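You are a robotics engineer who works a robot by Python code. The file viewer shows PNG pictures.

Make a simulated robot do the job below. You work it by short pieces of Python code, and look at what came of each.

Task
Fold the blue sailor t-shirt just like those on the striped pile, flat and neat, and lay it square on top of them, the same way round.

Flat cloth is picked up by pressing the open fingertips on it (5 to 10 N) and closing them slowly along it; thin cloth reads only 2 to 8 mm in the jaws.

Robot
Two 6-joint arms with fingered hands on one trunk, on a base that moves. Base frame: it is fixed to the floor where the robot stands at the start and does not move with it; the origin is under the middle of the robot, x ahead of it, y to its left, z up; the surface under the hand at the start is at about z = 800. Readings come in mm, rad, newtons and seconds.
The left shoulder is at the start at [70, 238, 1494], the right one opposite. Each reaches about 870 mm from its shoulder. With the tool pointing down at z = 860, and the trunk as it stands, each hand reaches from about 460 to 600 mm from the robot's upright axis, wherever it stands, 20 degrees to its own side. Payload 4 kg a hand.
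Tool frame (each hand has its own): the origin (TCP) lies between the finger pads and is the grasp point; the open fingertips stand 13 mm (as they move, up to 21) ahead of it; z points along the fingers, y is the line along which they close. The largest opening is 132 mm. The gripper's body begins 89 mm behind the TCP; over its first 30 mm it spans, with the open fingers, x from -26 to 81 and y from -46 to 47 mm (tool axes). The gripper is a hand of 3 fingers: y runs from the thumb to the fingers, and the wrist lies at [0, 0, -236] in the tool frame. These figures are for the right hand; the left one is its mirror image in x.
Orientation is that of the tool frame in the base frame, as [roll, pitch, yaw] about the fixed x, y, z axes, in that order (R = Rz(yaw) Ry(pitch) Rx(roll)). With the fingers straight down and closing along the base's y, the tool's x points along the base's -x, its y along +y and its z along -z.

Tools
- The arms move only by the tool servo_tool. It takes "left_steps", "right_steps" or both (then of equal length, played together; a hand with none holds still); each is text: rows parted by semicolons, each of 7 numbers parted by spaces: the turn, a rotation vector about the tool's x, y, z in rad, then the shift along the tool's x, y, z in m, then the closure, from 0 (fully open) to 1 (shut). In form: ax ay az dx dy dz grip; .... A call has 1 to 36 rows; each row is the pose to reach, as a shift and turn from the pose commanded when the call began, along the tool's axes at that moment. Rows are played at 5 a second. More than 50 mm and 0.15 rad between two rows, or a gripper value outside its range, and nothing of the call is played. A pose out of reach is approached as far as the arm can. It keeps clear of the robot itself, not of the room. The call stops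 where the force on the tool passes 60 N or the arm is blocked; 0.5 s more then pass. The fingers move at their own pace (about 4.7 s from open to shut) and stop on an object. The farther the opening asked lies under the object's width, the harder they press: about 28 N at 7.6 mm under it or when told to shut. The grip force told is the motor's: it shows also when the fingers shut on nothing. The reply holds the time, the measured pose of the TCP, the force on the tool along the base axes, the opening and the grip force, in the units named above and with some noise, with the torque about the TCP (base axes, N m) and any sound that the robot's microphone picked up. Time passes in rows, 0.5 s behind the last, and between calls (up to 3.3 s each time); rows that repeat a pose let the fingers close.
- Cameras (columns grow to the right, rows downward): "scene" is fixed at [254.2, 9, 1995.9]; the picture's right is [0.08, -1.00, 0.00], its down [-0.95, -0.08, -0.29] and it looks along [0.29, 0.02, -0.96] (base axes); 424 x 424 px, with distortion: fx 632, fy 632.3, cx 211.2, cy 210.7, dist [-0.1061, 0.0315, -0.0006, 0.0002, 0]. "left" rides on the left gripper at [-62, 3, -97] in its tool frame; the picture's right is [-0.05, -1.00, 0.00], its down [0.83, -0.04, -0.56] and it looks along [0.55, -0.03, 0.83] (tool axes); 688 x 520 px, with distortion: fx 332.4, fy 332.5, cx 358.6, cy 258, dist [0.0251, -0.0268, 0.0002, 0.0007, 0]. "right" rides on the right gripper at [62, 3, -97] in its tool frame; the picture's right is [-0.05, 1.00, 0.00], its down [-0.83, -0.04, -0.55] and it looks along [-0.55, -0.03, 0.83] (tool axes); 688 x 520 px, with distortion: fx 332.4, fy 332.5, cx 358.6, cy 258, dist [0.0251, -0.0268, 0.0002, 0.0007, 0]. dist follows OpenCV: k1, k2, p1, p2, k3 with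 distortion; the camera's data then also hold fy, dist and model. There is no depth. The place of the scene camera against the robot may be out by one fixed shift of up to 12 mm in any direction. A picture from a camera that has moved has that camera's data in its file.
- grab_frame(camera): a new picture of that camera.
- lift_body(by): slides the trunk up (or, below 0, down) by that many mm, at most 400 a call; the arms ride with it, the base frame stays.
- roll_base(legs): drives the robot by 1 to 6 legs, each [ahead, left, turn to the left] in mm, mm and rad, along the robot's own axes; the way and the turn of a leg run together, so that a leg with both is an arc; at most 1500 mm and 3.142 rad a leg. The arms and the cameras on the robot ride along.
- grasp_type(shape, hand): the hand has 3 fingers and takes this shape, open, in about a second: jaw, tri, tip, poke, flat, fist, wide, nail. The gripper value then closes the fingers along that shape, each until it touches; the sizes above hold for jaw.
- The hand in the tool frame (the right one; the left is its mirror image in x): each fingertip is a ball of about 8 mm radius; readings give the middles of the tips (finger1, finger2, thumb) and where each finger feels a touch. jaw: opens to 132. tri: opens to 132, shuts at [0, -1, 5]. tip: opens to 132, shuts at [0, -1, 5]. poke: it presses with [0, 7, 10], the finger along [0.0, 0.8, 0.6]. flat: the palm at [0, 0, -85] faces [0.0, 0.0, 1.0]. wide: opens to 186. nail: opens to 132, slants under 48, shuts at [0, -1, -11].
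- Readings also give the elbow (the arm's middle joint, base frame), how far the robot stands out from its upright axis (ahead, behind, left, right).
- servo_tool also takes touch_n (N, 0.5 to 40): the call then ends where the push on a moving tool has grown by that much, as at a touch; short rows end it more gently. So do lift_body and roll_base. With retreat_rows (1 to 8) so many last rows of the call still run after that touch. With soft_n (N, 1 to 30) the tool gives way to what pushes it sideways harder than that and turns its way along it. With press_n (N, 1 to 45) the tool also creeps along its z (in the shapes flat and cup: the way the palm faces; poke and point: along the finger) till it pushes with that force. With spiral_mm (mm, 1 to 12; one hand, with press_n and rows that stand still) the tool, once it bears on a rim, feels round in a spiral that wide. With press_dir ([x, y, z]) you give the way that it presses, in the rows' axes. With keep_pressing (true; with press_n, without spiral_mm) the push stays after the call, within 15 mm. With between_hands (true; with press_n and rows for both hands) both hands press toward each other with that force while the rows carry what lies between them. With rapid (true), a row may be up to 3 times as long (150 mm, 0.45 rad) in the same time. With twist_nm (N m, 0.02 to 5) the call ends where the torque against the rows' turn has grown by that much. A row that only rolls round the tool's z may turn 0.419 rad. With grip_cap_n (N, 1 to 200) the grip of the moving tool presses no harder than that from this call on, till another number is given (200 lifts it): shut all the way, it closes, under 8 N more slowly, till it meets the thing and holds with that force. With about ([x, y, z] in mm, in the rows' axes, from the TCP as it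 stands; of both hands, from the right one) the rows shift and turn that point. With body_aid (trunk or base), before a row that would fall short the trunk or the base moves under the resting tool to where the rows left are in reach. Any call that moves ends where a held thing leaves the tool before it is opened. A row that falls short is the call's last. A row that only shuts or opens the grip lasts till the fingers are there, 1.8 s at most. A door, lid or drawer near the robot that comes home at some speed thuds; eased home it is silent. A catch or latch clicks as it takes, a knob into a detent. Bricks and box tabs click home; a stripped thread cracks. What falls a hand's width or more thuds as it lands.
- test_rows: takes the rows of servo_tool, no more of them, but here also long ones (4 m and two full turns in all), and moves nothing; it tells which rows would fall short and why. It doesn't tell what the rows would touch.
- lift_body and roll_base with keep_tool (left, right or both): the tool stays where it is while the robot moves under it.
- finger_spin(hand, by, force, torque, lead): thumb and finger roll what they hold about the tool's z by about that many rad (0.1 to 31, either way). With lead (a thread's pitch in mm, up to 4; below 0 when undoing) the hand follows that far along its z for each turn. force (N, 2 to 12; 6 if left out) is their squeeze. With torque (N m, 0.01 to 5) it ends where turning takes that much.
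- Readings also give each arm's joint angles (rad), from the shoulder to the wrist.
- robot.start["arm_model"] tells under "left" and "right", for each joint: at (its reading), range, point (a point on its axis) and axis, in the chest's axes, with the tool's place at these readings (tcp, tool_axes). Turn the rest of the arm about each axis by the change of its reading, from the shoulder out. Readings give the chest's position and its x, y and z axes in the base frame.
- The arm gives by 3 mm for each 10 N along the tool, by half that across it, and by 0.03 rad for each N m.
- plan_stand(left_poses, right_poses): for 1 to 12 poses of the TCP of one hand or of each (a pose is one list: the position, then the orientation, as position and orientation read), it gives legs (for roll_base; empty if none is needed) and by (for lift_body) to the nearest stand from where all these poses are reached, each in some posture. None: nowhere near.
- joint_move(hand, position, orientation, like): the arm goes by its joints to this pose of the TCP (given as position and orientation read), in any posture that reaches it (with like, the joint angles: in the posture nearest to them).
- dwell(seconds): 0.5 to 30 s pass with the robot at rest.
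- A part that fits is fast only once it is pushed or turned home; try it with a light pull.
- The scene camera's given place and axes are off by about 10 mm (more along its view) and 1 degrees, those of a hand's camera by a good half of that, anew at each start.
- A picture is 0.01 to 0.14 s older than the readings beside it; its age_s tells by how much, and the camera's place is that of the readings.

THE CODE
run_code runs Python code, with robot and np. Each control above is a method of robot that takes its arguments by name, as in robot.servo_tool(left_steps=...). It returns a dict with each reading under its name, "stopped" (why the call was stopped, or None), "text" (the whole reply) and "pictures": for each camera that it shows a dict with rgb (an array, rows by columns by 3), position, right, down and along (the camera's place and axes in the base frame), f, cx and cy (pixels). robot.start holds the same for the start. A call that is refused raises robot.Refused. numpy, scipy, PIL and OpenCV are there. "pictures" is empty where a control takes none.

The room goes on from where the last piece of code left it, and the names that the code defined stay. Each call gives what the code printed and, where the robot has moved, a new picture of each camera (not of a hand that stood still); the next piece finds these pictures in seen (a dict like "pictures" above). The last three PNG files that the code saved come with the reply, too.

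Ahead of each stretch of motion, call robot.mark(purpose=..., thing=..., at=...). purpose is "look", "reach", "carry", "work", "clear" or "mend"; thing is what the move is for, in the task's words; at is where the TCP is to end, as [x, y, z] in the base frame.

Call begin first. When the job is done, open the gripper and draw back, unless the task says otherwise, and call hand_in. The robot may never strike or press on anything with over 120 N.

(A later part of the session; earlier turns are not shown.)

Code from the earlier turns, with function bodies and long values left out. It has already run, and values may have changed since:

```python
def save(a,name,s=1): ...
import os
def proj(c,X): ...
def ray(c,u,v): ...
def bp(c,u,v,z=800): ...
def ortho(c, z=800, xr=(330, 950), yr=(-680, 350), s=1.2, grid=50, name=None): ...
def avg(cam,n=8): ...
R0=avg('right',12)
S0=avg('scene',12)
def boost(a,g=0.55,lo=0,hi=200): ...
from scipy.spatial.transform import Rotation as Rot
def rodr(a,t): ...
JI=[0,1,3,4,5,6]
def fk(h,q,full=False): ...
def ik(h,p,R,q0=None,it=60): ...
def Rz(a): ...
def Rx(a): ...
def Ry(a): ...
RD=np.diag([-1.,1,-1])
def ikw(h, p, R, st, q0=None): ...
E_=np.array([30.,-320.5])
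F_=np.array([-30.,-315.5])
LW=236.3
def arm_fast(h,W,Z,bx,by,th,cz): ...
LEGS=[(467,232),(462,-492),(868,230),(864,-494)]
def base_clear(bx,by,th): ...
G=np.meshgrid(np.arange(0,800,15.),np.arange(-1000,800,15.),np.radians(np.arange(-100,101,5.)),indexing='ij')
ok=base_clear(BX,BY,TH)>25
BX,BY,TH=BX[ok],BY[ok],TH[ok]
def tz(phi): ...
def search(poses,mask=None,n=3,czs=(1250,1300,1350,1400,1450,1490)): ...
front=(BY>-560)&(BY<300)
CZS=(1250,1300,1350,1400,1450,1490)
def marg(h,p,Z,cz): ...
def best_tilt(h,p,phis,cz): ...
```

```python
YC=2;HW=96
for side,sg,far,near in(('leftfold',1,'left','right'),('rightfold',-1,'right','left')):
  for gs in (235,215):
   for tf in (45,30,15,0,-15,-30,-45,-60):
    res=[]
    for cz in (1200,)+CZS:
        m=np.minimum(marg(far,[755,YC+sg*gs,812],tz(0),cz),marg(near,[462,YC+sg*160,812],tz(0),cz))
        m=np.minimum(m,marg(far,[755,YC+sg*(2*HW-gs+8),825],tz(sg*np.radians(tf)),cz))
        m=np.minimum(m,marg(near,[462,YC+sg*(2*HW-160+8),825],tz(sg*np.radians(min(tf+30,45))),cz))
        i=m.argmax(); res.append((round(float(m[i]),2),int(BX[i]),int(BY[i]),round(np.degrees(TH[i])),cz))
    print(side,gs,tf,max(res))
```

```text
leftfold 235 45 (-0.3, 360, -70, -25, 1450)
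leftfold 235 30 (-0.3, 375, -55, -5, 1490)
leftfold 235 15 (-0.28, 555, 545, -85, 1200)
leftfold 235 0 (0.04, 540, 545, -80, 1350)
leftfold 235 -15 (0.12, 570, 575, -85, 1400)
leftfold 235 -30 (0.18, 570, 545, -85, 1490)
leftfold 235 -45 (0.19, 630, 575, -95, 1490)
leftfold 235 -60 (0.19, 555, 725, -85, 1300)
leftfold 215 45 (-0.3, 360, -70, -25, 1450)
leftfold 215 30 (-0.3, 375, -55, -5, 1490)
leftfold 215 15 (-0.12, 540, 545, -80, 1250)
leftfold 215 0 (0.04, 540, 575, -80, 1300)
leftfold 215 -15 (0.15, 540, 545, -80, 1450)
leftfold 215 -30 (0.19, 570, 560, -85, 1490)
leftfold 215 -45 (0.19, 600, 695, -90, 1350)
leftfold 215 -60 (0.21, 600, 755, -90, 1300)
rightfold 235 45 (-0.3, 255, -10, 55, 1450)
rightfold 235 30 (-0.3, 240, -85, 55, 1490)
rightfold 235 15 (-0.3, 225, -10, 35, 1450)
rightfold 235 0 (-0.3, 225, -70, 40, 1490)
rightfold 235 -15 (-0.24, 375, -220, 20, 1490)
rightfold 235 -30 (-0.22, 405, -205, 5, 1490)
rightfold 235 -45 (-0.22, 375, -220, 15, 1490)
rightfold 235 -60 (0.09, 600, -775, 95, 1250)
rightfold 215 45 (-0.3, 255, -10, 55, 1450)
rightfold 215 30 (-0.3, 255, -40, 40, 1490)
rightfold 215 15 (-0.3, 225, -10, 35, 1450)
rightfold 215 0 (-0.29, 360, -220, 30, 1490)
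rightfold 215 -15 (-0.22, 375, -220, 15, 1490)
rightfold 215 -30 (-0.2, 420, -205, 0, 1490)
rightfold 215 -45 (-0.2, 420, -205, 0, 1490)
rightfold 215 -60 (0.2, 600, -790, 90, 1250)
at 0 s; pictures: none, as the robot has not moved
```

```python
for side,sg,far,near in(('rightfold',-1,'right','left'),('leftfold',1,'left','right')):
   for tf in (30,15,0,-15):
    for tn in (55,65,75):
        res=[]
        for cz in CZS:
            m=np.minimum(marg(far,[760,YC+sg*238,812],tz(0),cz),marg(near,[468,YC+sg*70,860],tz(sg*np.radians(tn)),cz))
            m=np.minimum(m,marg(far,[760,YC+sg*(2*HW-238+8),828],tz(sg*np.radians(tf)),cz))
            m=np.minimum(m,marg(near,[462,YC+sg*(2*HW-160+8),828],tz(sg*np.radians(tn)),cz))
            m=np.where(front,m,-9)
            i=m.argmax(); res.append((round(float(m[i]),2),int(BX[i]),int(BY[i]),round(np.degrees(TH[i])),cz))
        print(side,tf,tn,sorted(res)[::-1][:2])
```

```text
rightfold 30 55 [(0.05, 330, -160, 40, 1400), (0.04, 345, -115, 40, 1450)]
rightfold 30 65 [(0.1, 330, -115, 40, 1450), (0.07, 330, -85, 45, 1490)]
rightfold 30 75 [(0.15, 330, -130, 45, 1450), (0.1, 285, -100, 35, 1400)]
rightfold 15 55 [(0.14, 330, -175, 45, 1490), (0.14, 315, -205, 45, 1450)]
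rightfold 15 65 [(0.16, 315, -130, 40, 1490), (0.16, 300, -190, 45, 1450)]
rightfold 15 75 [(0.16, 315, -115, 40, 1450), (0.15, 240, -145, 35, 1400)]
rightfold 0 55 [(0.2, 315, -220, 45, 1490), (0.17, 285, -220, 40, 1450)]
rightfold 0 65 [(0.2, 330, -145, 40, 1490), (0.2, 270, -205, 40, 1450)]
rightfold 0 75 [(0.19, 300, -115, 35, 1450), (0.19, 210, -145, 30, 1400)]
rightfold -15 55 [(0.23, 300, -220, 40, 1490), (0.21, 255, -220, 35, 1450)]
rightfold -15 65 [(0.23, 345, -160, 40, 1490), (0.23, 255, -190, 35, 1450)]
rightfold -15 75 [(0.22, 285, -115, 30, 1450), (0.22, 195, -130, 25, 1400)]
leftfold 30 55 [(-0.06, 375, -40, -15, 1490), (-0.12, 330, -25, -15, 1450)]
leftfold 30 65 [(0.03, 330, -25, -20, 1490), (-0.01, 300, -10, -20, 1450)]
leftfold 30 75 [(0.07, 360, -40, -25, 1490), (0.04, 300, -25, -20, 1450)]
leftfold 15 55 [(-0.02, 300, -25, -10, 1490), (-0.08, 255, -25, -10, 1450)]
leftfold 15 65 [(0.05, 315, -25, -15, 1490), (0.02, 255, -25, -10, 1450)]
leftfold 15 75 [(0.09, 330, -25, -20, 1490), (0.08, 255, 5, -20, 1450)]
leftfold 0 55 [(-0.01, 270, -40, -5, 1490), (-0.04, 180, 50, -25, 1450)]
leftfold 0 65 [(0.08, 270, -40, -5, 1490), (0.05, 210, 5, -15, 1450)]
leftfold 0 75 [(0.12, 315, -25, -15, 1490), (0.12, 210, 5, -15, 1450)]
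leftfold -15 55 [(0.04, 135, 110, -10, 1250), (0.0, 210, 20, -20, 1490)]
leftfold -15 65 [(0.09, 135, 65, -10, 1300), (0.09, 120, 110, -15, 1250)]
leftfold -15 75 [(0.14, 285, -40, -5, 1490), (0.14, 120, 110, -15, 1250)]
at 0 s; pictures: none, as the robot has not moved
```

```python
ortho(R0,802,(640,920),(-300,0),4,20,'a.png');
ortho(R0,802,(640,920),(0,300),4,20,'b.png');
Sx=dict(S0); 
ortho(S0,802,(400,560),(-200,240),3,20,'c.png');
def zdir(tilt,az): # wrist leans toward azimuth az (deg), fingers the other way
    t=np.radians(tilt);a=np.radians(az); return np.array([-np.sin(t)*np.cos(a),-np.sin(t)*np.sin(a),-np.cos(t)])
BC=base_clear(BX,BY,TH)
for tf in (35,20):
  for tn,azn in ((70,90),(70,105),(60,105),(60,115)):
    res=[]
    for cz in CZS:
        m=np.minimum(marg('right',[749,-231,816],tz(0),cz),marg('left',[512,-78,855],zdir(tn,azn),cz))
        m=np.minimum(m,marg('right',[749,33,830],zdir(tf,90),cz))
        m=np.minimum(m,marg('right',[749,-94,930],zdir(tf*.7,90),cz))
        m=np.minimum(m,marg('left',[485,-45,830],zdir(tn,90),cz))
        m=np.where(front&(BC>45),m,-9)
        i=m.argmax(); res.append((round(float(m[i]),2),int(BX[i]),int(BY[i]),round(np.degrees(TH[i])),cz))
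    print(tf,tn,azn,sorted(res)[::-1][:3])
```

```text
35 70 90 [(0.04, 315, -85, 40, 1450), (-0.0, 330, -130, 35, 1400), (-0.05, 255, -70, 25, 1350)]
35 70 105 [(0.04, 315, -85, 40, 1450), (-0.0, 330, -130, 35, 1400), (-0.05, 255, -70, 25, 1350)]
35 60 105 [(0.01, 315, -100, 40, 1450), (-0.0, 330, -130, 35, 1400), (-0.02, 315, -70, 45, 1490)]
35 60 115 [(0.01, 315, -100, 40, 1450), (-0.0, 330, -130, 35, 1400), (-0.01, 315, -70, 45, 1490)]
20 70 90 [(0.12, 300, -160, 40, 1450), (0.05, 240, -85, 25, 1400), (0.0, 195, -25, 15, 1350)]
20 70 105 [(0.12, 270, -115, 35, 1450), (0.05, 240, -85, 25, 1400), (-0.0, 210, -70, 20, 1350)]
20 60 105 [(0.11, 315, -130, 40, 1490), (0.11, 300, -160, 40, 1450), (0.05, 255, -130, 30, 1400)]
20 60 115 [(0.12, 315, -130, 40, 1490), (0.12, 300, -160, 40, 1450), (0.05, 255, -130, 30, 1400)]
at 0 s; pictures: a.png, b.png, c.png
```

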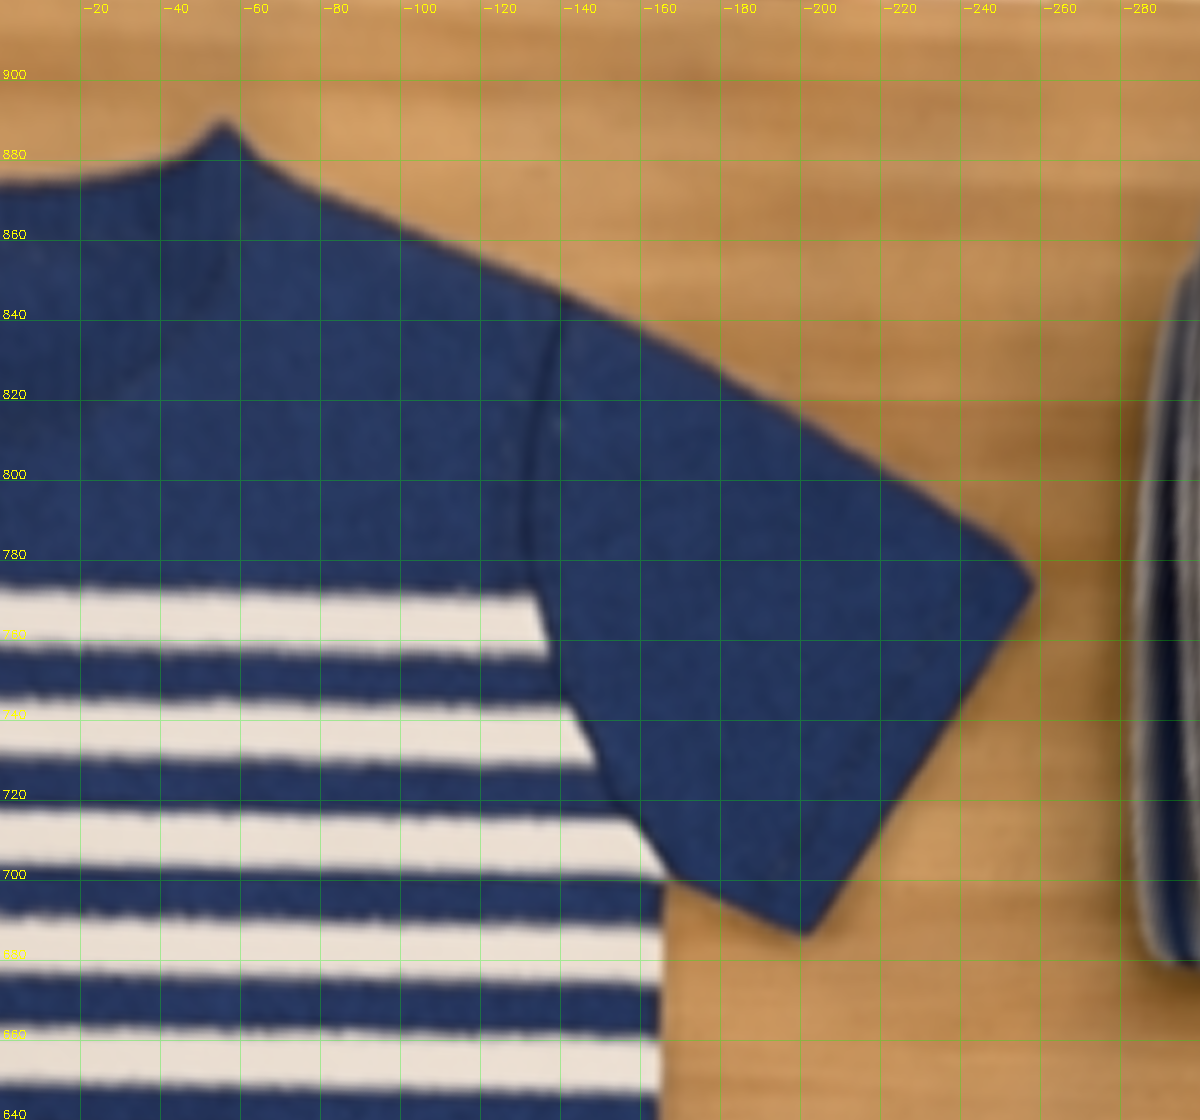

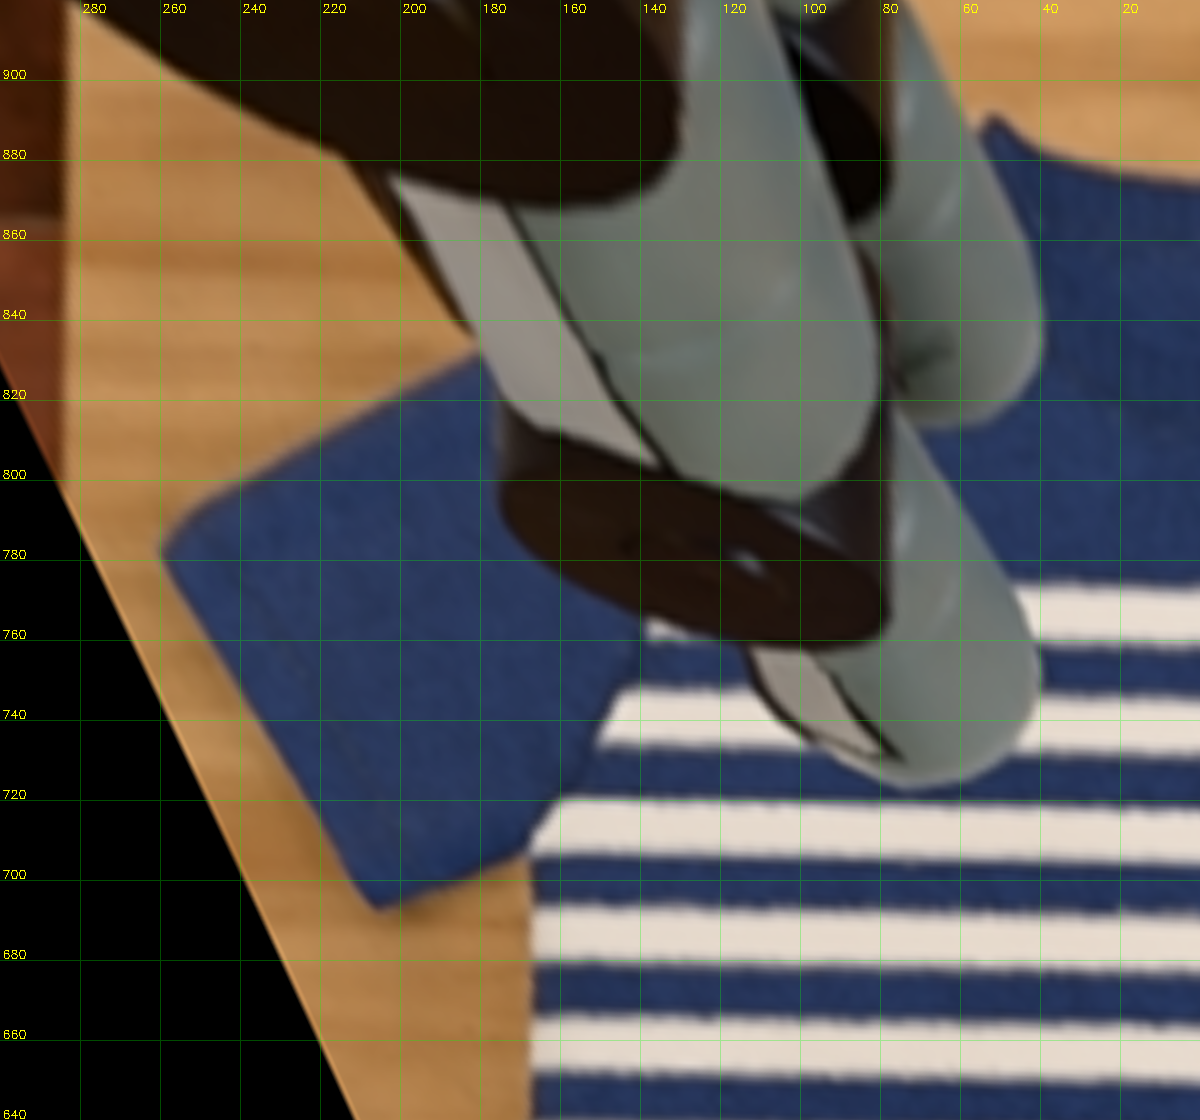

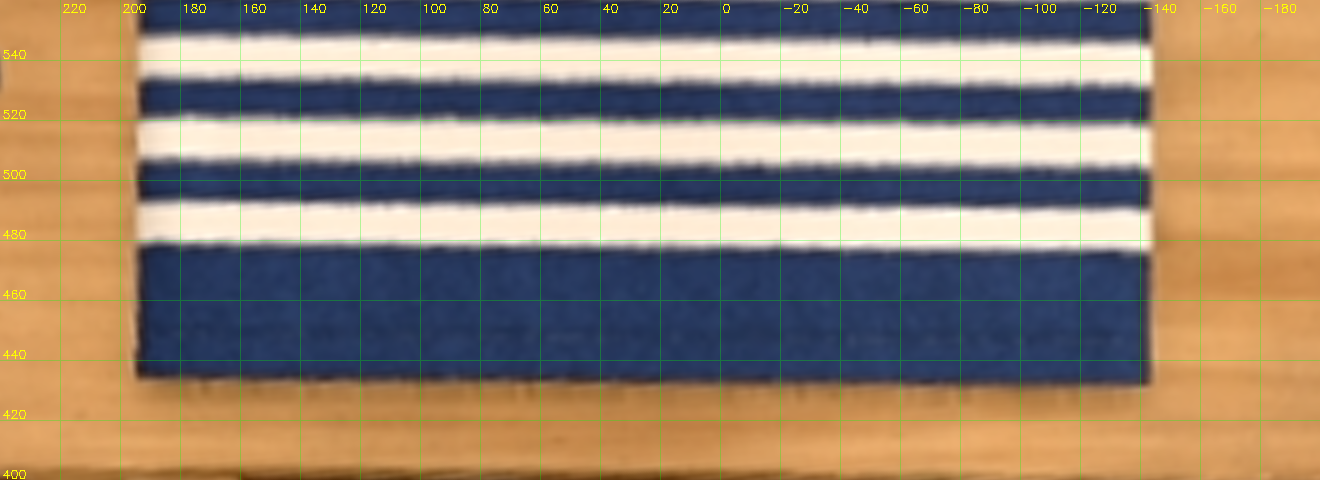

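```python
for cz in (1370,1400,1420,1450,1490):
  for tn,azn,zi in ((60,105,855),(65,105,855),(70,100,850)):
    m1=np.minimum(marg('left',[475,-152,816],tz(0),cz),marg('left',[512,-78,zi],zdir(tn,azn),cz))
    m1=np.where(front&(BC>40),m1,-9); i=m1.argmax()
    m=np.minimum(marg('right',[749,-231,816],tz(0),cz),marg('left',[512,-78,zi],zdir(tn,azn),cz))
    m=np.minimum(m,marg('right',[749,33,830],zdir(20,90),cz))
    m=np.minimum(m,marg('left',[485,-45,830],zdir(tn,90),cz))
    m=np.where(front&(BC>40),m,-9); j=m.argmax()
    print(cz,tn,'A1',round(m1[i],2),BX[i],BY[i],round(np.degrees(TH[i])),' A2',round(m[j],2),BX[j],BY[j],round(np.degrees(TH[j])))
```

```text
1370 60 A1 0.52 0.0 290.0 -75  A2 0.08 255.0 -205.0 40
1370 65 A1 0.52 0.0 290.0 -75  A2 0.09 255.0 -190.0 40
1370 70 A1 0.52 75.0 -355.0 -25  A2 0.11 240.0 -190.0 40
1400 60 A1 0.59 0.0 290.0 -85  A2 0.11 285.0 -220.0 45
1400 65 A1 0.59 0.0 290.0 -85  A2 0.13 270.0 -190.0 40
1400 70 A1 0.59 0.0 290.0 -85  A2 0.14 285.0 -205.0 45
1420 60 A1 0.62 30.0 290.0 -85  A2 0.12 315.0 -205.0 45
1420 65 A1 0.62 30.0 290.0 -85  A2 0.15 300.0 -205.0 45
1420 70 A1 0.63 0.0 260.0 -85  A2 0.16 285.0 -205.0 45
1450 60 A1 0.65 60.0 -280.0 -30  A2 0.13 315.0 -190.0 45
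1450 65 A1 0.66 0.0 185.0 -75  A2 0.15 315.0 -190.0 45
1450 70 A1 0.68 15.0 215.0 -80  A2 0.14 315.0 -160.0 45
1490 60 A1 0.65 0.0 110.0 -70  A2 0.13 330.0 -130.0 40
1490 65 A1 0.66 15.0 140.0 -75  A2 0.14 330.0 -115.0 40
1490 70 A1 0.64 120.0 245.0 -90  A2 0.0 315.0 -100.0 35
at 0 s; pictures: none, as the robot has not moved
```

```python
def one(h,p,Z,st):
    return float(arm_fast(h,np.array(p,float)-LW*Z,Z,np.array([st[0]*1.]),np.array([st[1]*1.]),np.array([st[2]*1.]),st[3])['mg'][0])
def leg_to(a,b):
    # arc leg [ahead,left,turn] from stand a to stand b (constant twist)
    d=Rz(-a[2])[:2,:2]@(np.array(b[:2],float)-np.array(a[:2],float)); t=b[2]-a[2]
    if abs(t)<1e-6: return [d[0],d[1],0.]
    V=np.array([[np.sin(t),-(1-np.cos(t))],[1-np.cos(t),np.sin(t)]])/t
    v=np.linalg.solve(V,d); return [float(v[0]),float(v[1]),float(t)]
def arc_pts(a,leg,n=10):
    out=[]
    for s in np.linspace(0,1,n+1):
        t=leg[2]*s; v=np.array(leg[:2])*s
        V=np.eye(2) if abs(t)<1e-6 else np.array([[np.sin(t),-(1-np.cos(t))],[1-np.cos(t),np.sin(t)]])/t
        d=Rz(a[2])[:2,:2]@V@v; out.append((a[0]+d[0],a[1]+d[1],a[2]+t))
    return out
cz=1420; A2=(290,-190,np.radians(42))
m1=np.minimum(marg('left',[475,-152,816],tz(0),cz),marg('left',[512,-78,855],zdir(65,105),cz))
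for lim in (0.08,0.12,0.2):
    cost=np.hypot(BX-A2[0],BY-A2[1])+300*np.abs(TH-A2[2]); cost=np.where((m1>lim)&(BC>40)&front,cost,1e9); i=cost.argmin()
    A1=(BX[i],BY[i],TH[i]); lg=leg_to(A1,A2); print(lim,A1,np.degrees(TH[i]),m1[i],lg)
    print([(int(base_clear(np.array(x),np.array(y),np.array(t))),round(one('left',[512,-78,855],zdir(65,105),(x,y,t,cz)),2)) for x,y,t in arc_pts(A1,lg)])
```

```text
0.08 (np.float64(150.0), np.float64(-295.0), np.float64(0.0)) 0.0 0.08159645425501011 [172.1586115770978, 48.94289616933384, 0.7330382858376184]
[(47, 0.72), (16, 0.68), (-8, 0.63), (11, 0.58), (29, 0.53), (44, 0.48), (56, 0.42), (65, 0.35), (72, 0.28), (76, 0.21), (76, 0.15)]
0.12 (np.float64(150.0), np.float64(-310.0), np.float64(0.0)) 0.0 0.12987788168460013 [177.65639872087993, 63.26512133761485, 0.7330382858376184]
[(47, 0.7), (13, 0.66), (-15, 0.62), (1, 0.57), (20, 0.52), (36, 0.48), (50, 0.43), (61, 0.36), (69, 0.29), (74, 0.22), (76, 0.15)]
0.2 (np.float64(165.0), np.float64(-310.0), np.float64(-0.08726646259971647)) -5.0 0.2023126554491406 [161.0959017233052, 76.25586852233566, 0.8203047484373349]
[(44, 0.8), (16, 0.75), (-14, 0.69), (-12, 0.63), (9, 0.57), (28, 0.51), (44, 0.46), (57, 0.39), (67, 0.31), (73, 0.23), (76, 0.15)]
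at 0 s; pictures: none, as the robot has not moved
```

```python
ST=dict(robot.start)
def upd(r):
    ST.update({k:v for k,v in r.items() if k not in('pictures',)}); return r
def pose(h): return np.array(ST[h+'_position'],float),Rot.from_euler('xyz',ST[h+'_orientation']).as_matrix()
def stand(): 
    x,y,t=ST['robot x, y, heading']; return (x,y,t,ST['chest position'][2])
def brief(r,hs=('left','right')):
    print('t',r['time_s'],'stopped',r['stopped'],'base',r.get('robot x, y, heading'),'chest z',r['chest position'][2])
    for h in hs:
        print(' ',h,r[h+'_position'],r[h+'_orientation'],'F',r[h+'_force'],'gap',r[h+'_finger_gap'],'gf',r[h+'_grasp_force'],'q',r[h+'_joint angles'])
    for l in r['text'].split('\n'):
        if any(w in l.lower() for w in('sound','short','touch','bump','heard')): print('  !',l)
A1=(125,-320,0.0); 
for mid in ((130,-190,np.radians(12)),(150,-180,np.radians(15)),(125,-170,np.radians(10))):
    l1=leg_to(A1,mid); l2=leg_to(mid,A2)
    print([(int(base_clear(np.array(x),np.array(y),np.array(t))),round(one('left',[512,-78,855],zdir(65,105),(x,y,t,cz)),2)) for x,y,t in arc_pts(A1,l1,5)+arc_pts(mid,l2,5)])
print(one('left',[475,-152,816],tz(0),A1+(1420,)))
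robot.mark(purpose='reach',thing='blue sailor t-shirt, right hem corner',at=[470,-152,817])
r=upd(robot.roll_base(legs=[leg_to(stand(),A1)])); print(r['text'])
R1=avg('right',6); S1=avg('scene',4); L1=avg('left',4)
ortho(R1,840,(640,920),(-580,-240),3.5,20,'a.png');
```

```text
[(72, 0.64), (59, 0.67), (48, 0.66), (48, 0.59), (73, 0.5), (107, 0.41), (107, 0.41), (114, 0.36), (115, 0.31), (109, 0.25), (96, 0.2), (76, 0.15)]
[(72, 0.64), (52, 0.66), (34, 0.65), (47, 0.56), (85, 0.46), (123, 0.36), (123, 0.36), (125, 0.32), (121, 0.27), (111, 0.23), (96, 0.19), (76, 0.15)]
[(72, 0.64), (62, 0.68), (53, 0.68), (58, 0.59), (85, 0.49), (119, 0.4), (119, 0.4), (125, 0.35), (124, 0.3), (116, 0.25), (100, 0.2), (76, 0.15)]
0.1788115555344005
time_s: 2.9
left_position: [616.9, -58.8, 998.4]
left_orientation: [3.142, -0.002, 3.138]
left_force: [0.1, 0.1, 0.1]
left_torque: [-0.03, 0.02, 0.0]
left_finger_gap: 132.0
left_grasp_force: 0.0
left_shape: jaw
left_fingertips: [[-12.0, 74.2, 4.4], [12.0, 73.7, 5.4], [0.1, -74.9, 4.7]]
left_joint angles: [0.243, 0.093, 0.0, 1.564, 0.093, -1.805, 1.571]
left_elbow: [300.0, -60.0, 1192.0]
right_position: [716.5, -512.4, 1125.3]
right_orientation: [-3.14, -0.002, 3.138]
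right_force: [-0.1, 0.0, -0.2]
right_torque: [-0.01, -0.02, 0.01]
right_finger_gap: 132.0
right_grasp_force: 0.1
right_shape: jaw
right_fingertips: [[11.9, 74.6, 4.8], [-12.1, 73.8, 5.3], [0.6, -75.2, 4.2]]
right_joint angles: [0.665, -0.127, 0.0, 1.323, -0.112, -1.988, -1.536]
right_elbow: [413.0, -524.0, 1263.0]
trunk travel left (down, up): [-940.0, 0.0]
robot x, y, heading: [126.2, -330.2, -0.004]
stands out: [630.0, 240.0, 350.0, 300.0]
chest position: [127.8, -327.4, 1494.1]
chest axes: [[1.0, -0.0027, -0.0031], [0.0028, 1.0, 0.0003], [0.0031, -0.0003, 1.0]]
at 3 s; pictures: scene, right, left, a.png
```

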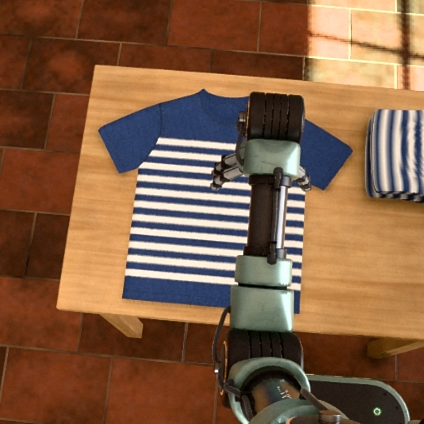

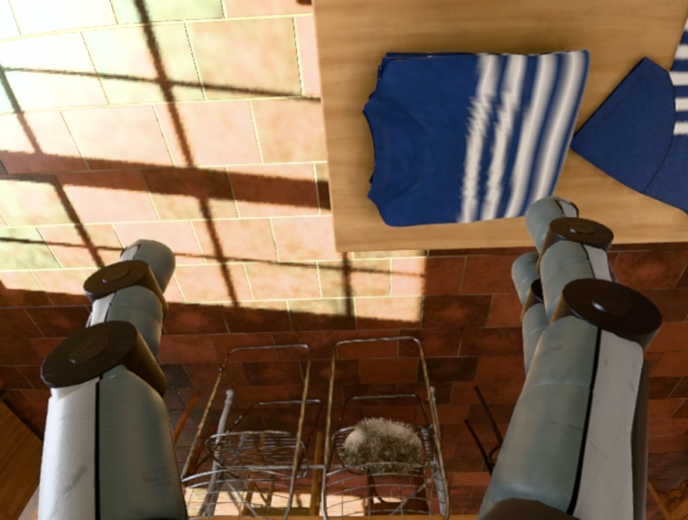

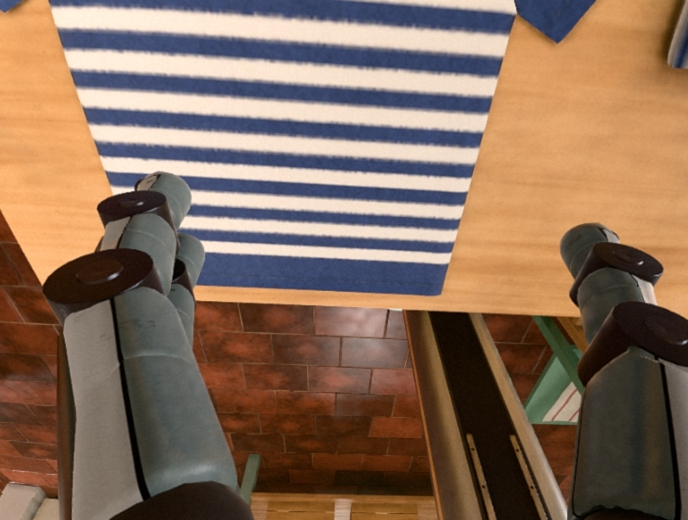

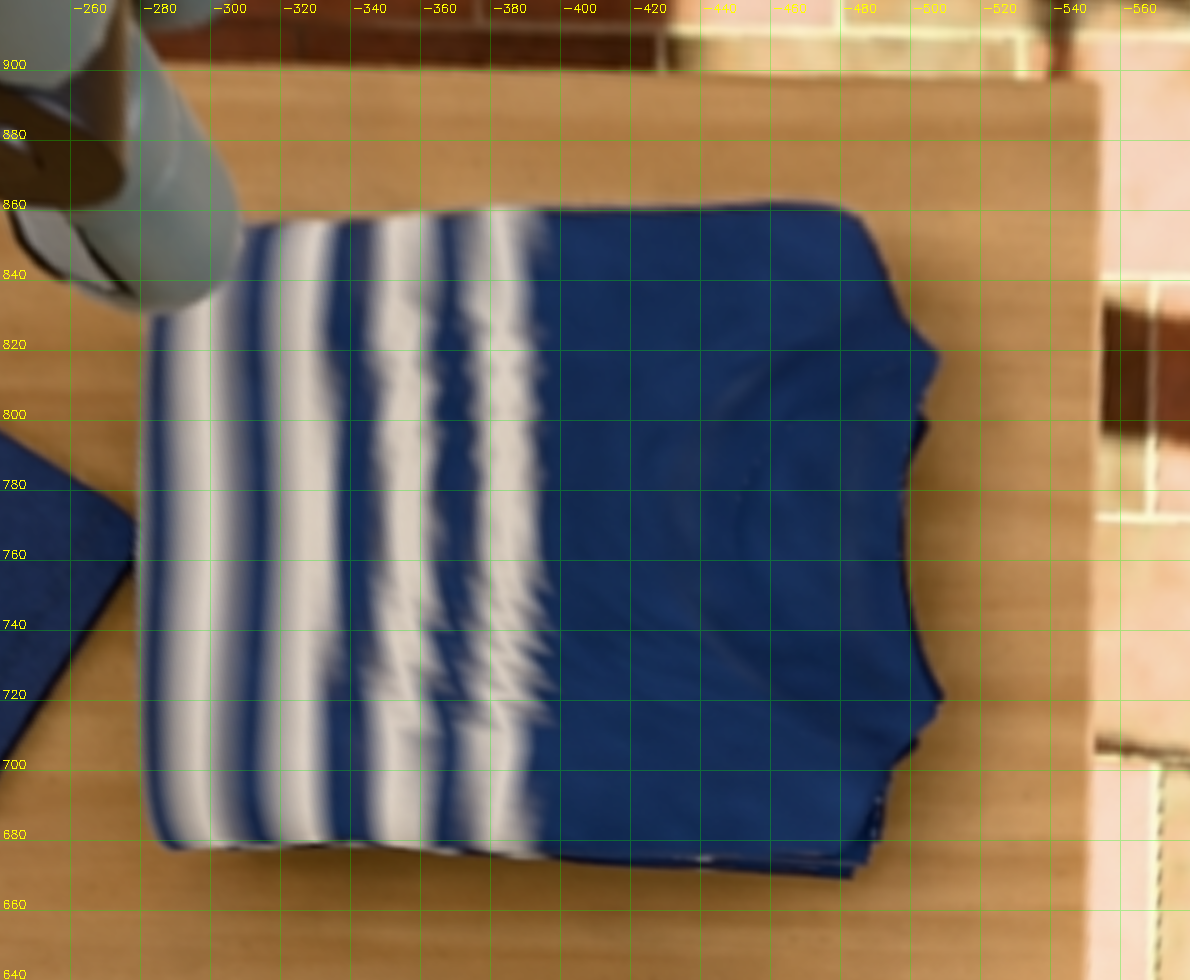

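```python
def tri(obs):
    A=np.zeros((3,3));b=np.zeros(3)
    for c,u,v in obs:
        d=ray(c,u,v); d/=np.linalg.norm(d); M=np.eye(3)-np.outer(d,d); A+=M; b+=M@np.asarray(c['position'])
    X=np.linalg.solve(A,b); return X,[np.round(proj(c,X)-[u,v],1) for c,u,v in obs]
def via(c,x,y,z): u,v=proj(c,[x,y,z]); return (c,float(u),float(v))
print('collar tip',tri([(R0,95+83/6,160+384/6),via(R1,721,-509.5,840)]))
print('stripe1 near end',tri([(R0,95+505/6,160+200/6),via(R1,676,-395,840)]))
print('stripe1 far end',tri([(R0,95+730/6,160+880/6),via(R1,861,-394,840)]))
print('sleeve tip',tri([via(R0,774,-258.5,802),(R1,571,147)]))
save(boost(S1['flt'][90:424,290:424],0.7,0,255),'a.png',4)
save(boost(R1['flt'][35:240,345:605],0.8,10,200),'b.png',5)
ortho(L1,802,(400,720),(-330,200),2.4,20,'c.png');
```

```text
collar tip (array([ 717.764, -510.468,  842.94 ]), [array([1.5, 2. ]), array([-1. , -2.7])])
stripe1 near end (array([ 674.708, -399.365,  854.006]), [array([0.3, 0.4]), array([-0.1, -0.6])])
stripe1 far end (array([ 846.762, -401.634,  862.609]), [array([0.4, 1.2]), array([-0.5, -1.5])])
sleeve tip (array([ 778.292, -257.123,  803.939]), [array([1.2, 3.1]), array([-1.1, -3.9])])
at 3 s; pictures: a.png, b.png, c.png
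```

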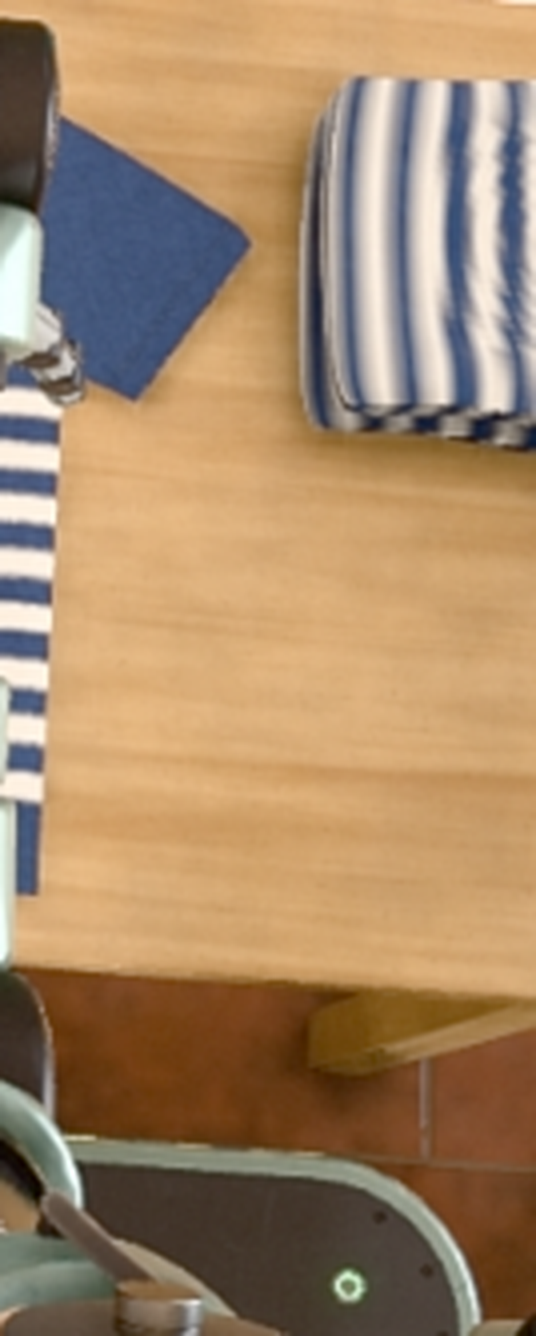

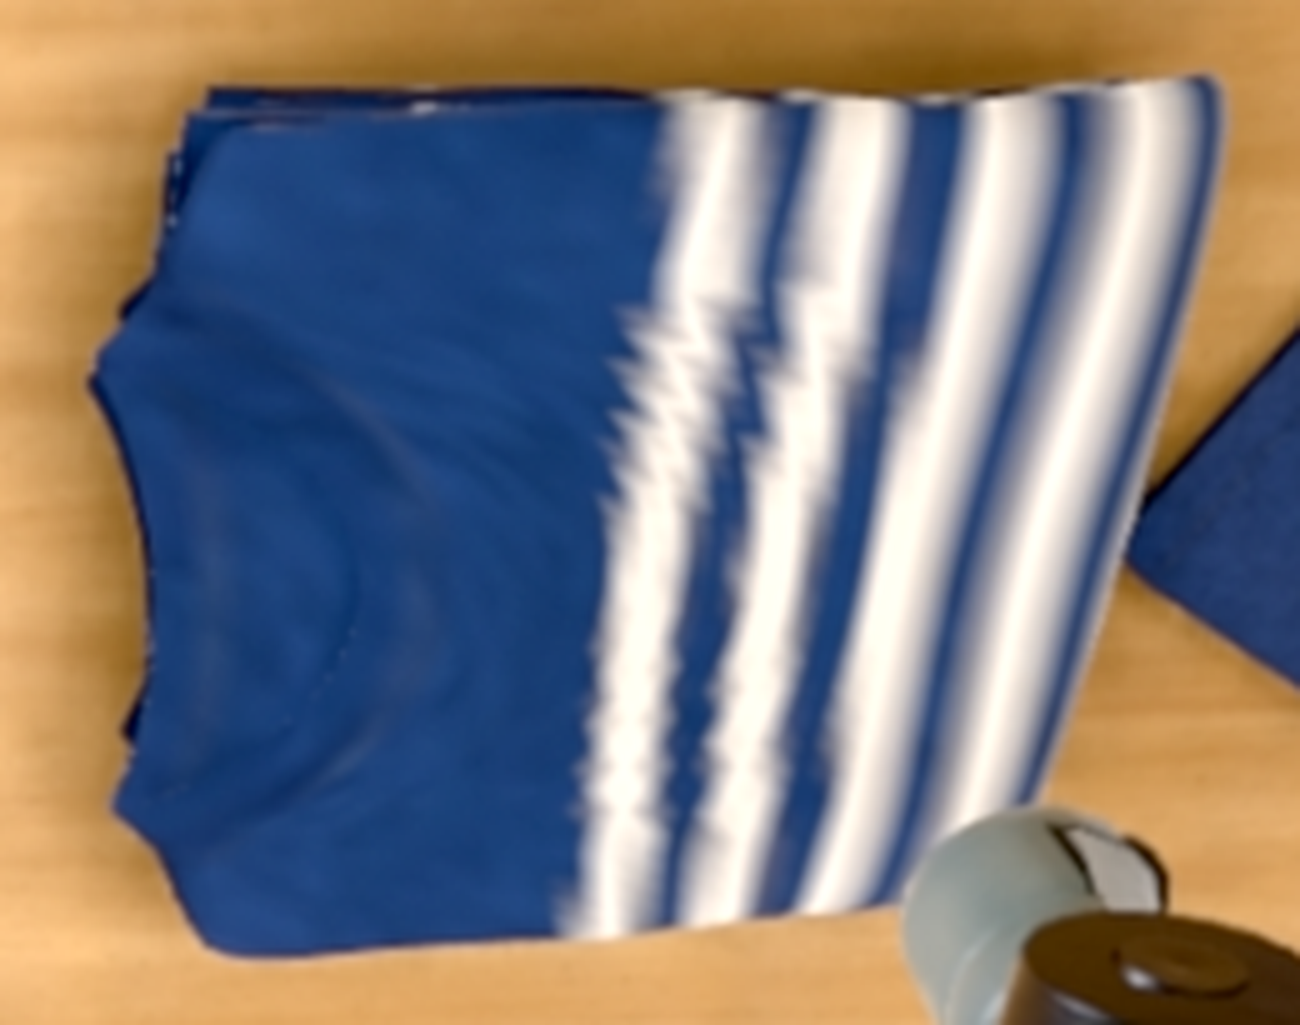

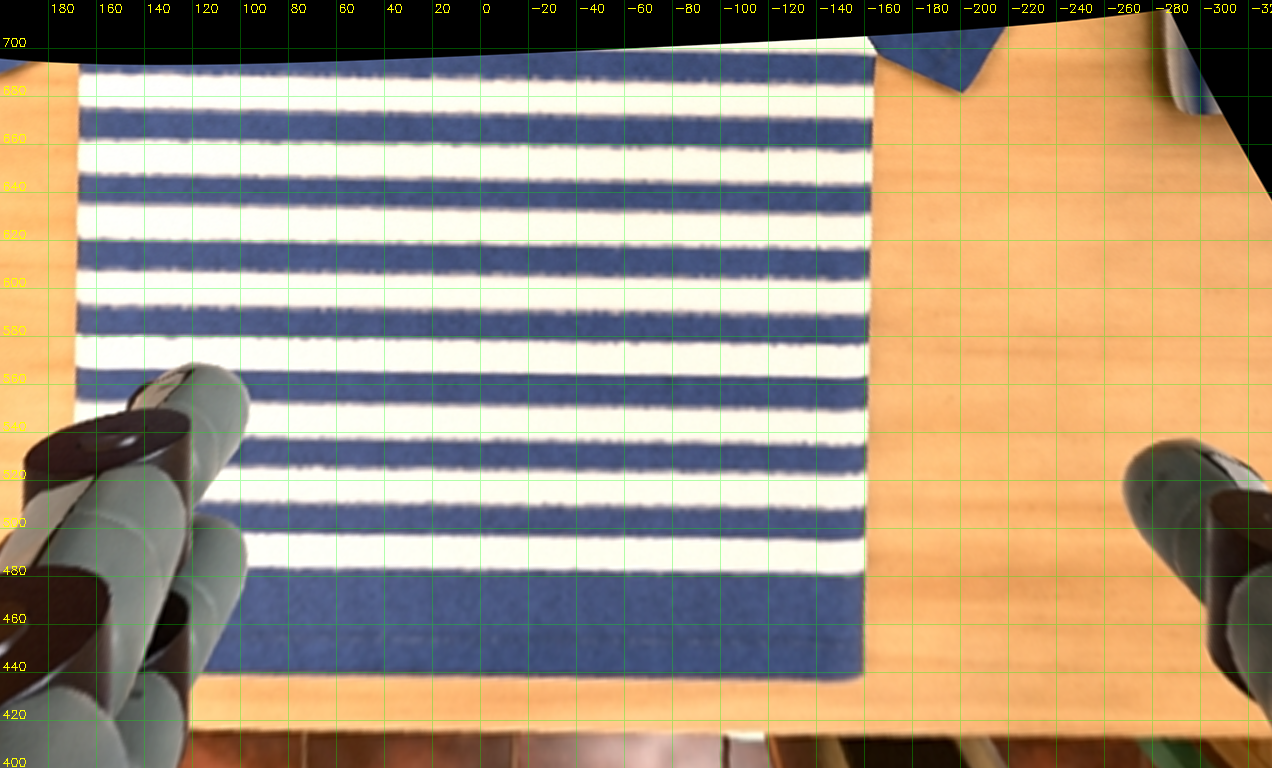

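```python
from scipy.spatial.transform import Slerp
from scipy.interpolate import PchipInterpolator, CubicSpline
def G_(o): return float(np.clip(1-o/132.,0,1))
GR={'left':0.,'right':0.}
def Rtool(yaw,tilt=0,az=90):
    # yaw: azimuth (deg) of the tool's x when upright; then the wrist leans by tilt toward azimuth az
    R=Rz(np.radians(yaw-180))@RD; a=np.radians(az)
    return rodr(np.array([-np.sin(a),np.cos(a),0]),np.radians(tilt))@R
def path(h,wps,n,ease=True,start=None):
    """wps: list of (t in 0..1, p, R, grip). gives n poses"""
    p0,R0_=start if start is not None else pose(h)
    ts=[0]+[w[0] for w in wps]; ps=[p0]+[np.array(w[1],float) for w in wps]; Rs=[R0_]+[w[2] for w in wps]; gs=[GR[h]]+[w[3] for w in wps]
    u=np.arange(1,n+1)/n
    s=0.6*u+0.4*(3*u*u-2*u**3) if ease else u
    Pp=PchipInterpolator(ts,np.array(ps))(s) if len(ts)>2 else ps[0]+np.outer(s,ps[1]-ps[0])
    Rr=Slerp(ts,Rot.from_matrix(np.array(Rs)))(np.clip(s,0,1)).as_matrix(); g=np.interp(u,ts,gs)
    return list(zip(Pp,Rr,g))
def rows(h,ps,start=None):
    p0,R0_=start if start is not None else pose(h); out=[]
    for p,R,g in ps:
        a=Rot.from_matrix(R0_.T@R).as_rotvec(); d=R0_.T@(np.array(p)-p0)/1000
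        out.append(' '.join('%.5f'%v for v in(*a,*d))+' %.4f'%g)
    return '; '.join(out)
def check(h,ps,st=None,q0=None,verbose=True):
    st=st or stand(); q=np.array(ST[h+'_joint angles'])[JI] if q0 is None else q0; worst=np.full(6,9.); em=0; dp=da=dq=0
    for i,(p,R,g) in enumerate(ps):
        qn,e,mg=ikw(h,p,R,st,q); worst=np.minimum(worst,mg); em=max(em,e)
        if i: dp=max(dp,np.linalg.norm(p-ps[i-1][0])); da=max(da,Rot.from_matrix(R@ps[i-1][1].T).magnitude()); dq=max(dq,np.abs(qn-q).max())
        q=qn
    if verbose: print(h,'err %.1f'%em,'margins',worst.round(2),'step %.0f mm %.3f rad dq %.2f'%(dp,da,dq),'q end',q.round(2))
    return q
def run(left=None,right=None,test=False,**kw):
    a={}
    if left is not None: a['left_steps']=rows('left',left)
    if right is not None: a['right_steps']=rows('right',right)
    if test: r=robot.test_rows(**a); print(r['text'][:600]); return r
    r=upd(robot.servo_tool(**a,**kw))
    if left is not None: GR['left']=float(left[-1][2])
    if right is not None: GR['right']=float(right[-1][2])
    brief(r,[h for h,v in(('left',left),('right',right)) if v is not None]); return r
def rel(p,R,a,b):
    # the pose (p,R) at stand a, as it would be at stand b when riding along
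    M=Rz(b[2]-a[2]); return M@(np.array(p,float)-[a[0],a[1],0])+[b[0],b[1],0],M@R
r=upd(robot.lift_body(by=-74)); brief(r)
R2=avg('right',4)
pr,Rr=rel([745,-228,960],Rtool(237),A2,stand())
print(pr)
pl=path('left',[(0.7,[490,-140,880],Rtool(105),G_(50)),(1,[470,-151,848],Rtool(90),G_(34))],18)
prr=path('right',[(1,pr,Rr,G_(34))],18)
check('left',pl);check('right',prr); run(pl,prr,test=True);
```

```text
t 4.4 stopped None base [126.2, -330.1, -0.002] chest z 1419.9
  left [616.8, -57.6, 925.2] [3.142, 0.0, 3.14] F [0.2, 0.4, -0.3] gap 132.0 gf 0.1 q [0.243, 0.093, 0.0, 1.566, 0.093, -1.808, 1.571]
  right [716.3, -511.5, 1052.0] [-3.14, -0.002, 3.138] F [0.1, 0.3, -0.3] gap 132.0 gf 0.1 q [0.667, -0.127, 0.0, 1.323, -0.112, -1.99, -1.536]
[ 438.238 -663.419  960.   ]
left err 0.3 margins [0.93 0.19 0.65 2.66 0.19 1.5 ] step 15 mm 0.124 rad dq 0.13 q end [-0.23 -0.21  1.82 -0.21 -1.59 -0.05]
right err 31.1 margins [0.82 0.28 0.33 2.27 0.   1.33] step 22 mm 0.018 rad dq 0.07 q end [-0.33  0.62  2.19  0.59 -1.75 -1.48]
left hand would fall short: row 11, 12, 13, 14, 15, 16, 17, 18 (row 11: the arm would meet the robot's body; short by 3.0 mm and 0.035 rad; no clear posture reaches the last pose from here; it does with the base -100.0 mm ahead and 0.0 to the left; it does with the tool turned by [-0.192, -0.192, 0.0] rad about the base axes; with body_aid the robot looks for a place from which the rows are in reach)
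right hand would fall short: row 3, 4, 5, 6, 7, 8, 9, 10, 11, 12, 13, 14, 15, 16 (row 3: joint 5 at its end (1 is at the shoulder); short by 17.0 mm and 0.017 rad; another posture of the arm reach
at 4 s; pictures: scene, right, left
```

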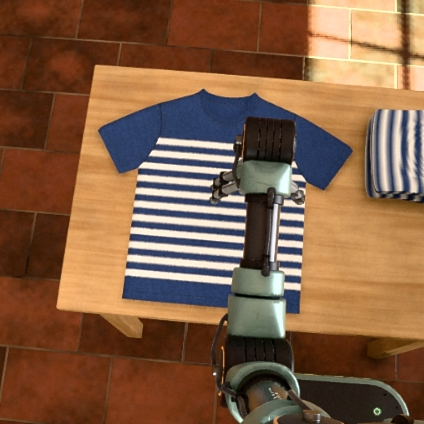

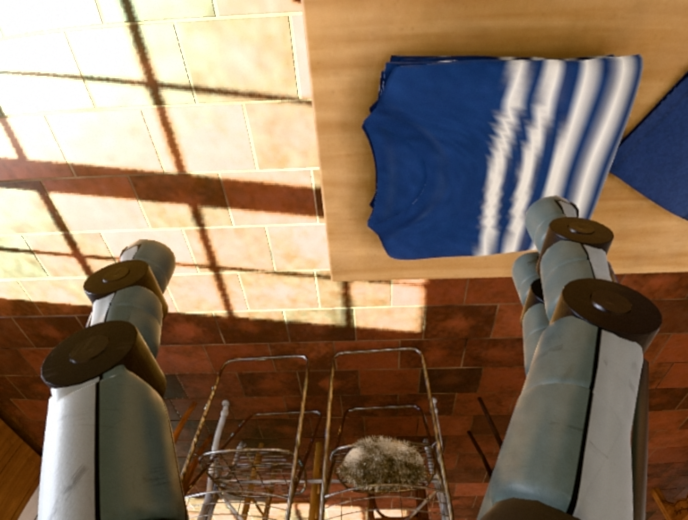

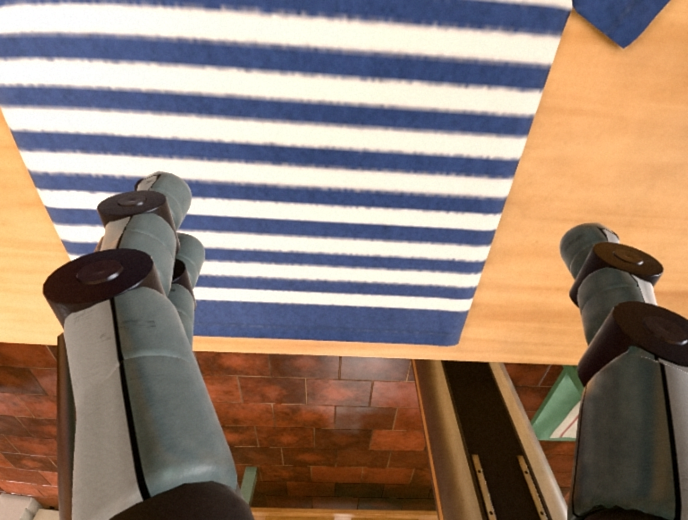

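```python
import re
def fkw(h,q,st):
    p,R=fk(h,q); B=Rz(st[2]); return B@p+np.array([st[0]+2,st[1],st[3]]),B@R
def tst(h,ps):
    r=robot.test_rows(**{h+'_steps':rows(h,ps)}); return r
st=stand(); BD={}
for q3 in (0.9,1.5,2.1):
    line=[]
    for q0 in (-0.9,-0.6,-0.3,0,0.2,0.4,0.6,0.9):
        q1s=np.arange(0.2,-0.401,-0.03); ps=[]
        for q1 in q1s:
            q=np.array([q0,q1,q3,0,-1.2,1.57]); p,R=fkw('left',q,st); ps.append((p,R,0))
        r=tst('left',ps); m=re.search(r'\(row (\d+): ([^;]*)',r['text'])
        line.append((q0,round(float(q1s[int(m.group(1))-1]),2),m.group(2)[:28]) if m else (q0,None))
    print(q3,line)
print(r.keys())
```

```text
0.9 [(-0.9, -0.19, 'the arm would meet the robot'), (-0.6, -0.1, 'the arm would meet the robot'), (-0.3, -0.19, 'the arm would meet the robot'), (0, -0.19, 'the arm would meet the robot'), (0.2, -0.19, 'the arm would meet the robot'), (0.4, -0.19, 'the arm would meet the robot'), (0.6, -0.28, 'the arm would meet the robot'), (0.9, -0.34, 'the arm would meet the robot')]
1.5 [(-0.9, -0.1, 'the arm would meet the robot'), (-0.6, -0.16, 'the arm would meet the robot'), (-0.3, -0.19, 'the arm would meet the robot'), (0, -0.19, 'the arm would meet the robot'), (0.2, -0.19, 'the arm would meet the robot'), (0.4, -0.19, 'the arm would meet the robot'), (0.6, -0.25, 'the arm would meet the robot'), (0.9, -0.34, 'the arm would meet the robot')]
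2.1 [(-0.9, -0.19, 'the arm would meet the robot'), (-0.6, -0.16, 'the arm would meet the robot'), (-0.3, -0.16, 'the arm would meet the robot'), (0, -0.19, 'the arm would meet the robot'), (0.2, -0.16, 'the arm would meet the robot'), (0.4, -0.19, 'the arm would meet the robot'), (0.6, -0.25, 'the arm would meet the robot'), (0.9, -0.34, 'the arm would meet the robot')]
dict_keys(['stopped', 'text', 'left hand would fall short', 'left fingertips at the last pose, as now bent (base frame)', 'pictures'])
at 4 s; pictures: scene
```

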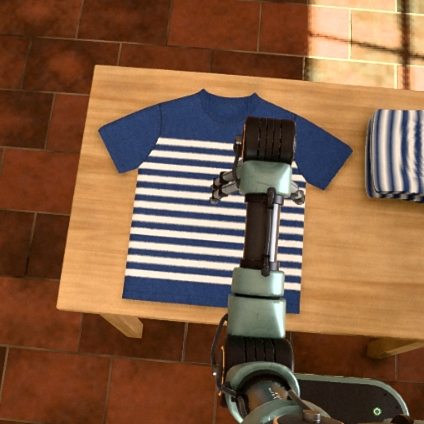

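```python
_af=arm_fast
def q1lim(q0): return np.interp(q0,[-0.9,-0.4,0.4,0.6,0.9,1.2],[-0.10,-0.13,-0.155,-0.215,-0.305,-0.36])
def arm_fast(h,W,Z,bx,by,th,cz):
    o=_af(h,W,Z,bx,by,th,cz); o['mg']=np.minimum(o['mg'],2*(o['q1']-q1lim(o['q0']))); return o
print('leg R foot',bp(S1,290+310/4,90+1065/4,0).round(),bp(S1,290+355/4,90+1075/4,0).round(),' base corner',bp(S1,290+478/4,90+1330/4,270).round(),bp(S1,290+200/4,90+1143/4,270).round())
for cz in (1370,1420,1470):
 for tf in (20,0,-15):
  for tn,azn,zi in ((60,115,855),(70,105,850)):
    m=np.minimum(marg('right',[749,-231,820],tz(0),cz),marg('left',[512,-78,zi],zdir(tn,azn),cz))
    m=np.minimum(m,marg('right',[749,33,830],zdir(tf,90),cz))
    m=np.minimum(m,marg('left',[485,-45,830],zdir(tn,azn-10),cz))
    m=np.where(front&(BC>40),m,-9); j=m.argmax()
    print(cz,tf,tn,' A2',round(m[j],2),BX[j],BY[j],round(np.degrees(TH[j])))
for st in ((126,-330,0),(126,-350,0),(126,-365,0),(126,-330,-.1),(126,-330,-.15)):
    print(st,one('left',[470,-151,820],tz(0),st+(1420,)),base_clear(*map(np.array,st)))
```

```text
leg R foot [ 433. -466.    0.] [ 428. -502.    0.]  base corner [ 243. -518.  270.] [ 352. -329.  270.]
1370 20 60  A2 -0.13 285.0 -235.0 40
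1370 20 70  A2 -0.11 270.0 -220.0 40
1370 0 60  A2 -0.03 240.0 -280.0 40
1370 0 70  A2 0.04 225.0 -280.0 40
1370 -15 60  A2 0.04 210.0 -295.0 35
1370 -15 70  A2 0.1 195.0 -280.0 35
1420 20 60  A2 -0.15 300.0 -205.0 40
1420 20 70  A2 -0.1 300.0 -220.0 45
1420 0 60  A2 -0.0 255.0 -265.0 40
1420 0 70  A2 -0.03 255.0 -250.0 40
1420 -15 60  A2 0.05 225.0 -295.0 40
1420 -15 70  A2 0.02 195.0 -205.0 30
1470 20 60  A2 -0.19 330.0 -175.0 40
1470 20 70  A2 -0.12 300.0 -160.0 40
1470 0 60  A2 -0.06 270.0 -235.0 40
1470 0 70  A2 -0.08 240.0 -145.0 30
1470 -15 60  A2 0.05 255.0 -265.0 40
1470 -15 70  A2 -0.01 225.0 -145.0 25
(126, -330, 0) -0.11635584958824019 71.0
(126, -350, 0) 0.01448547280555429 71.0
(126, -365, 0) 0.11400491679365687 71.0
(126, -330, -0.1) 0.09030085739819252 83.31314864593116
(126, -330, -0.15) 0.1987545771245734 88.2572478078115
at 4 s; pictures: none, as the robot has not moved
```

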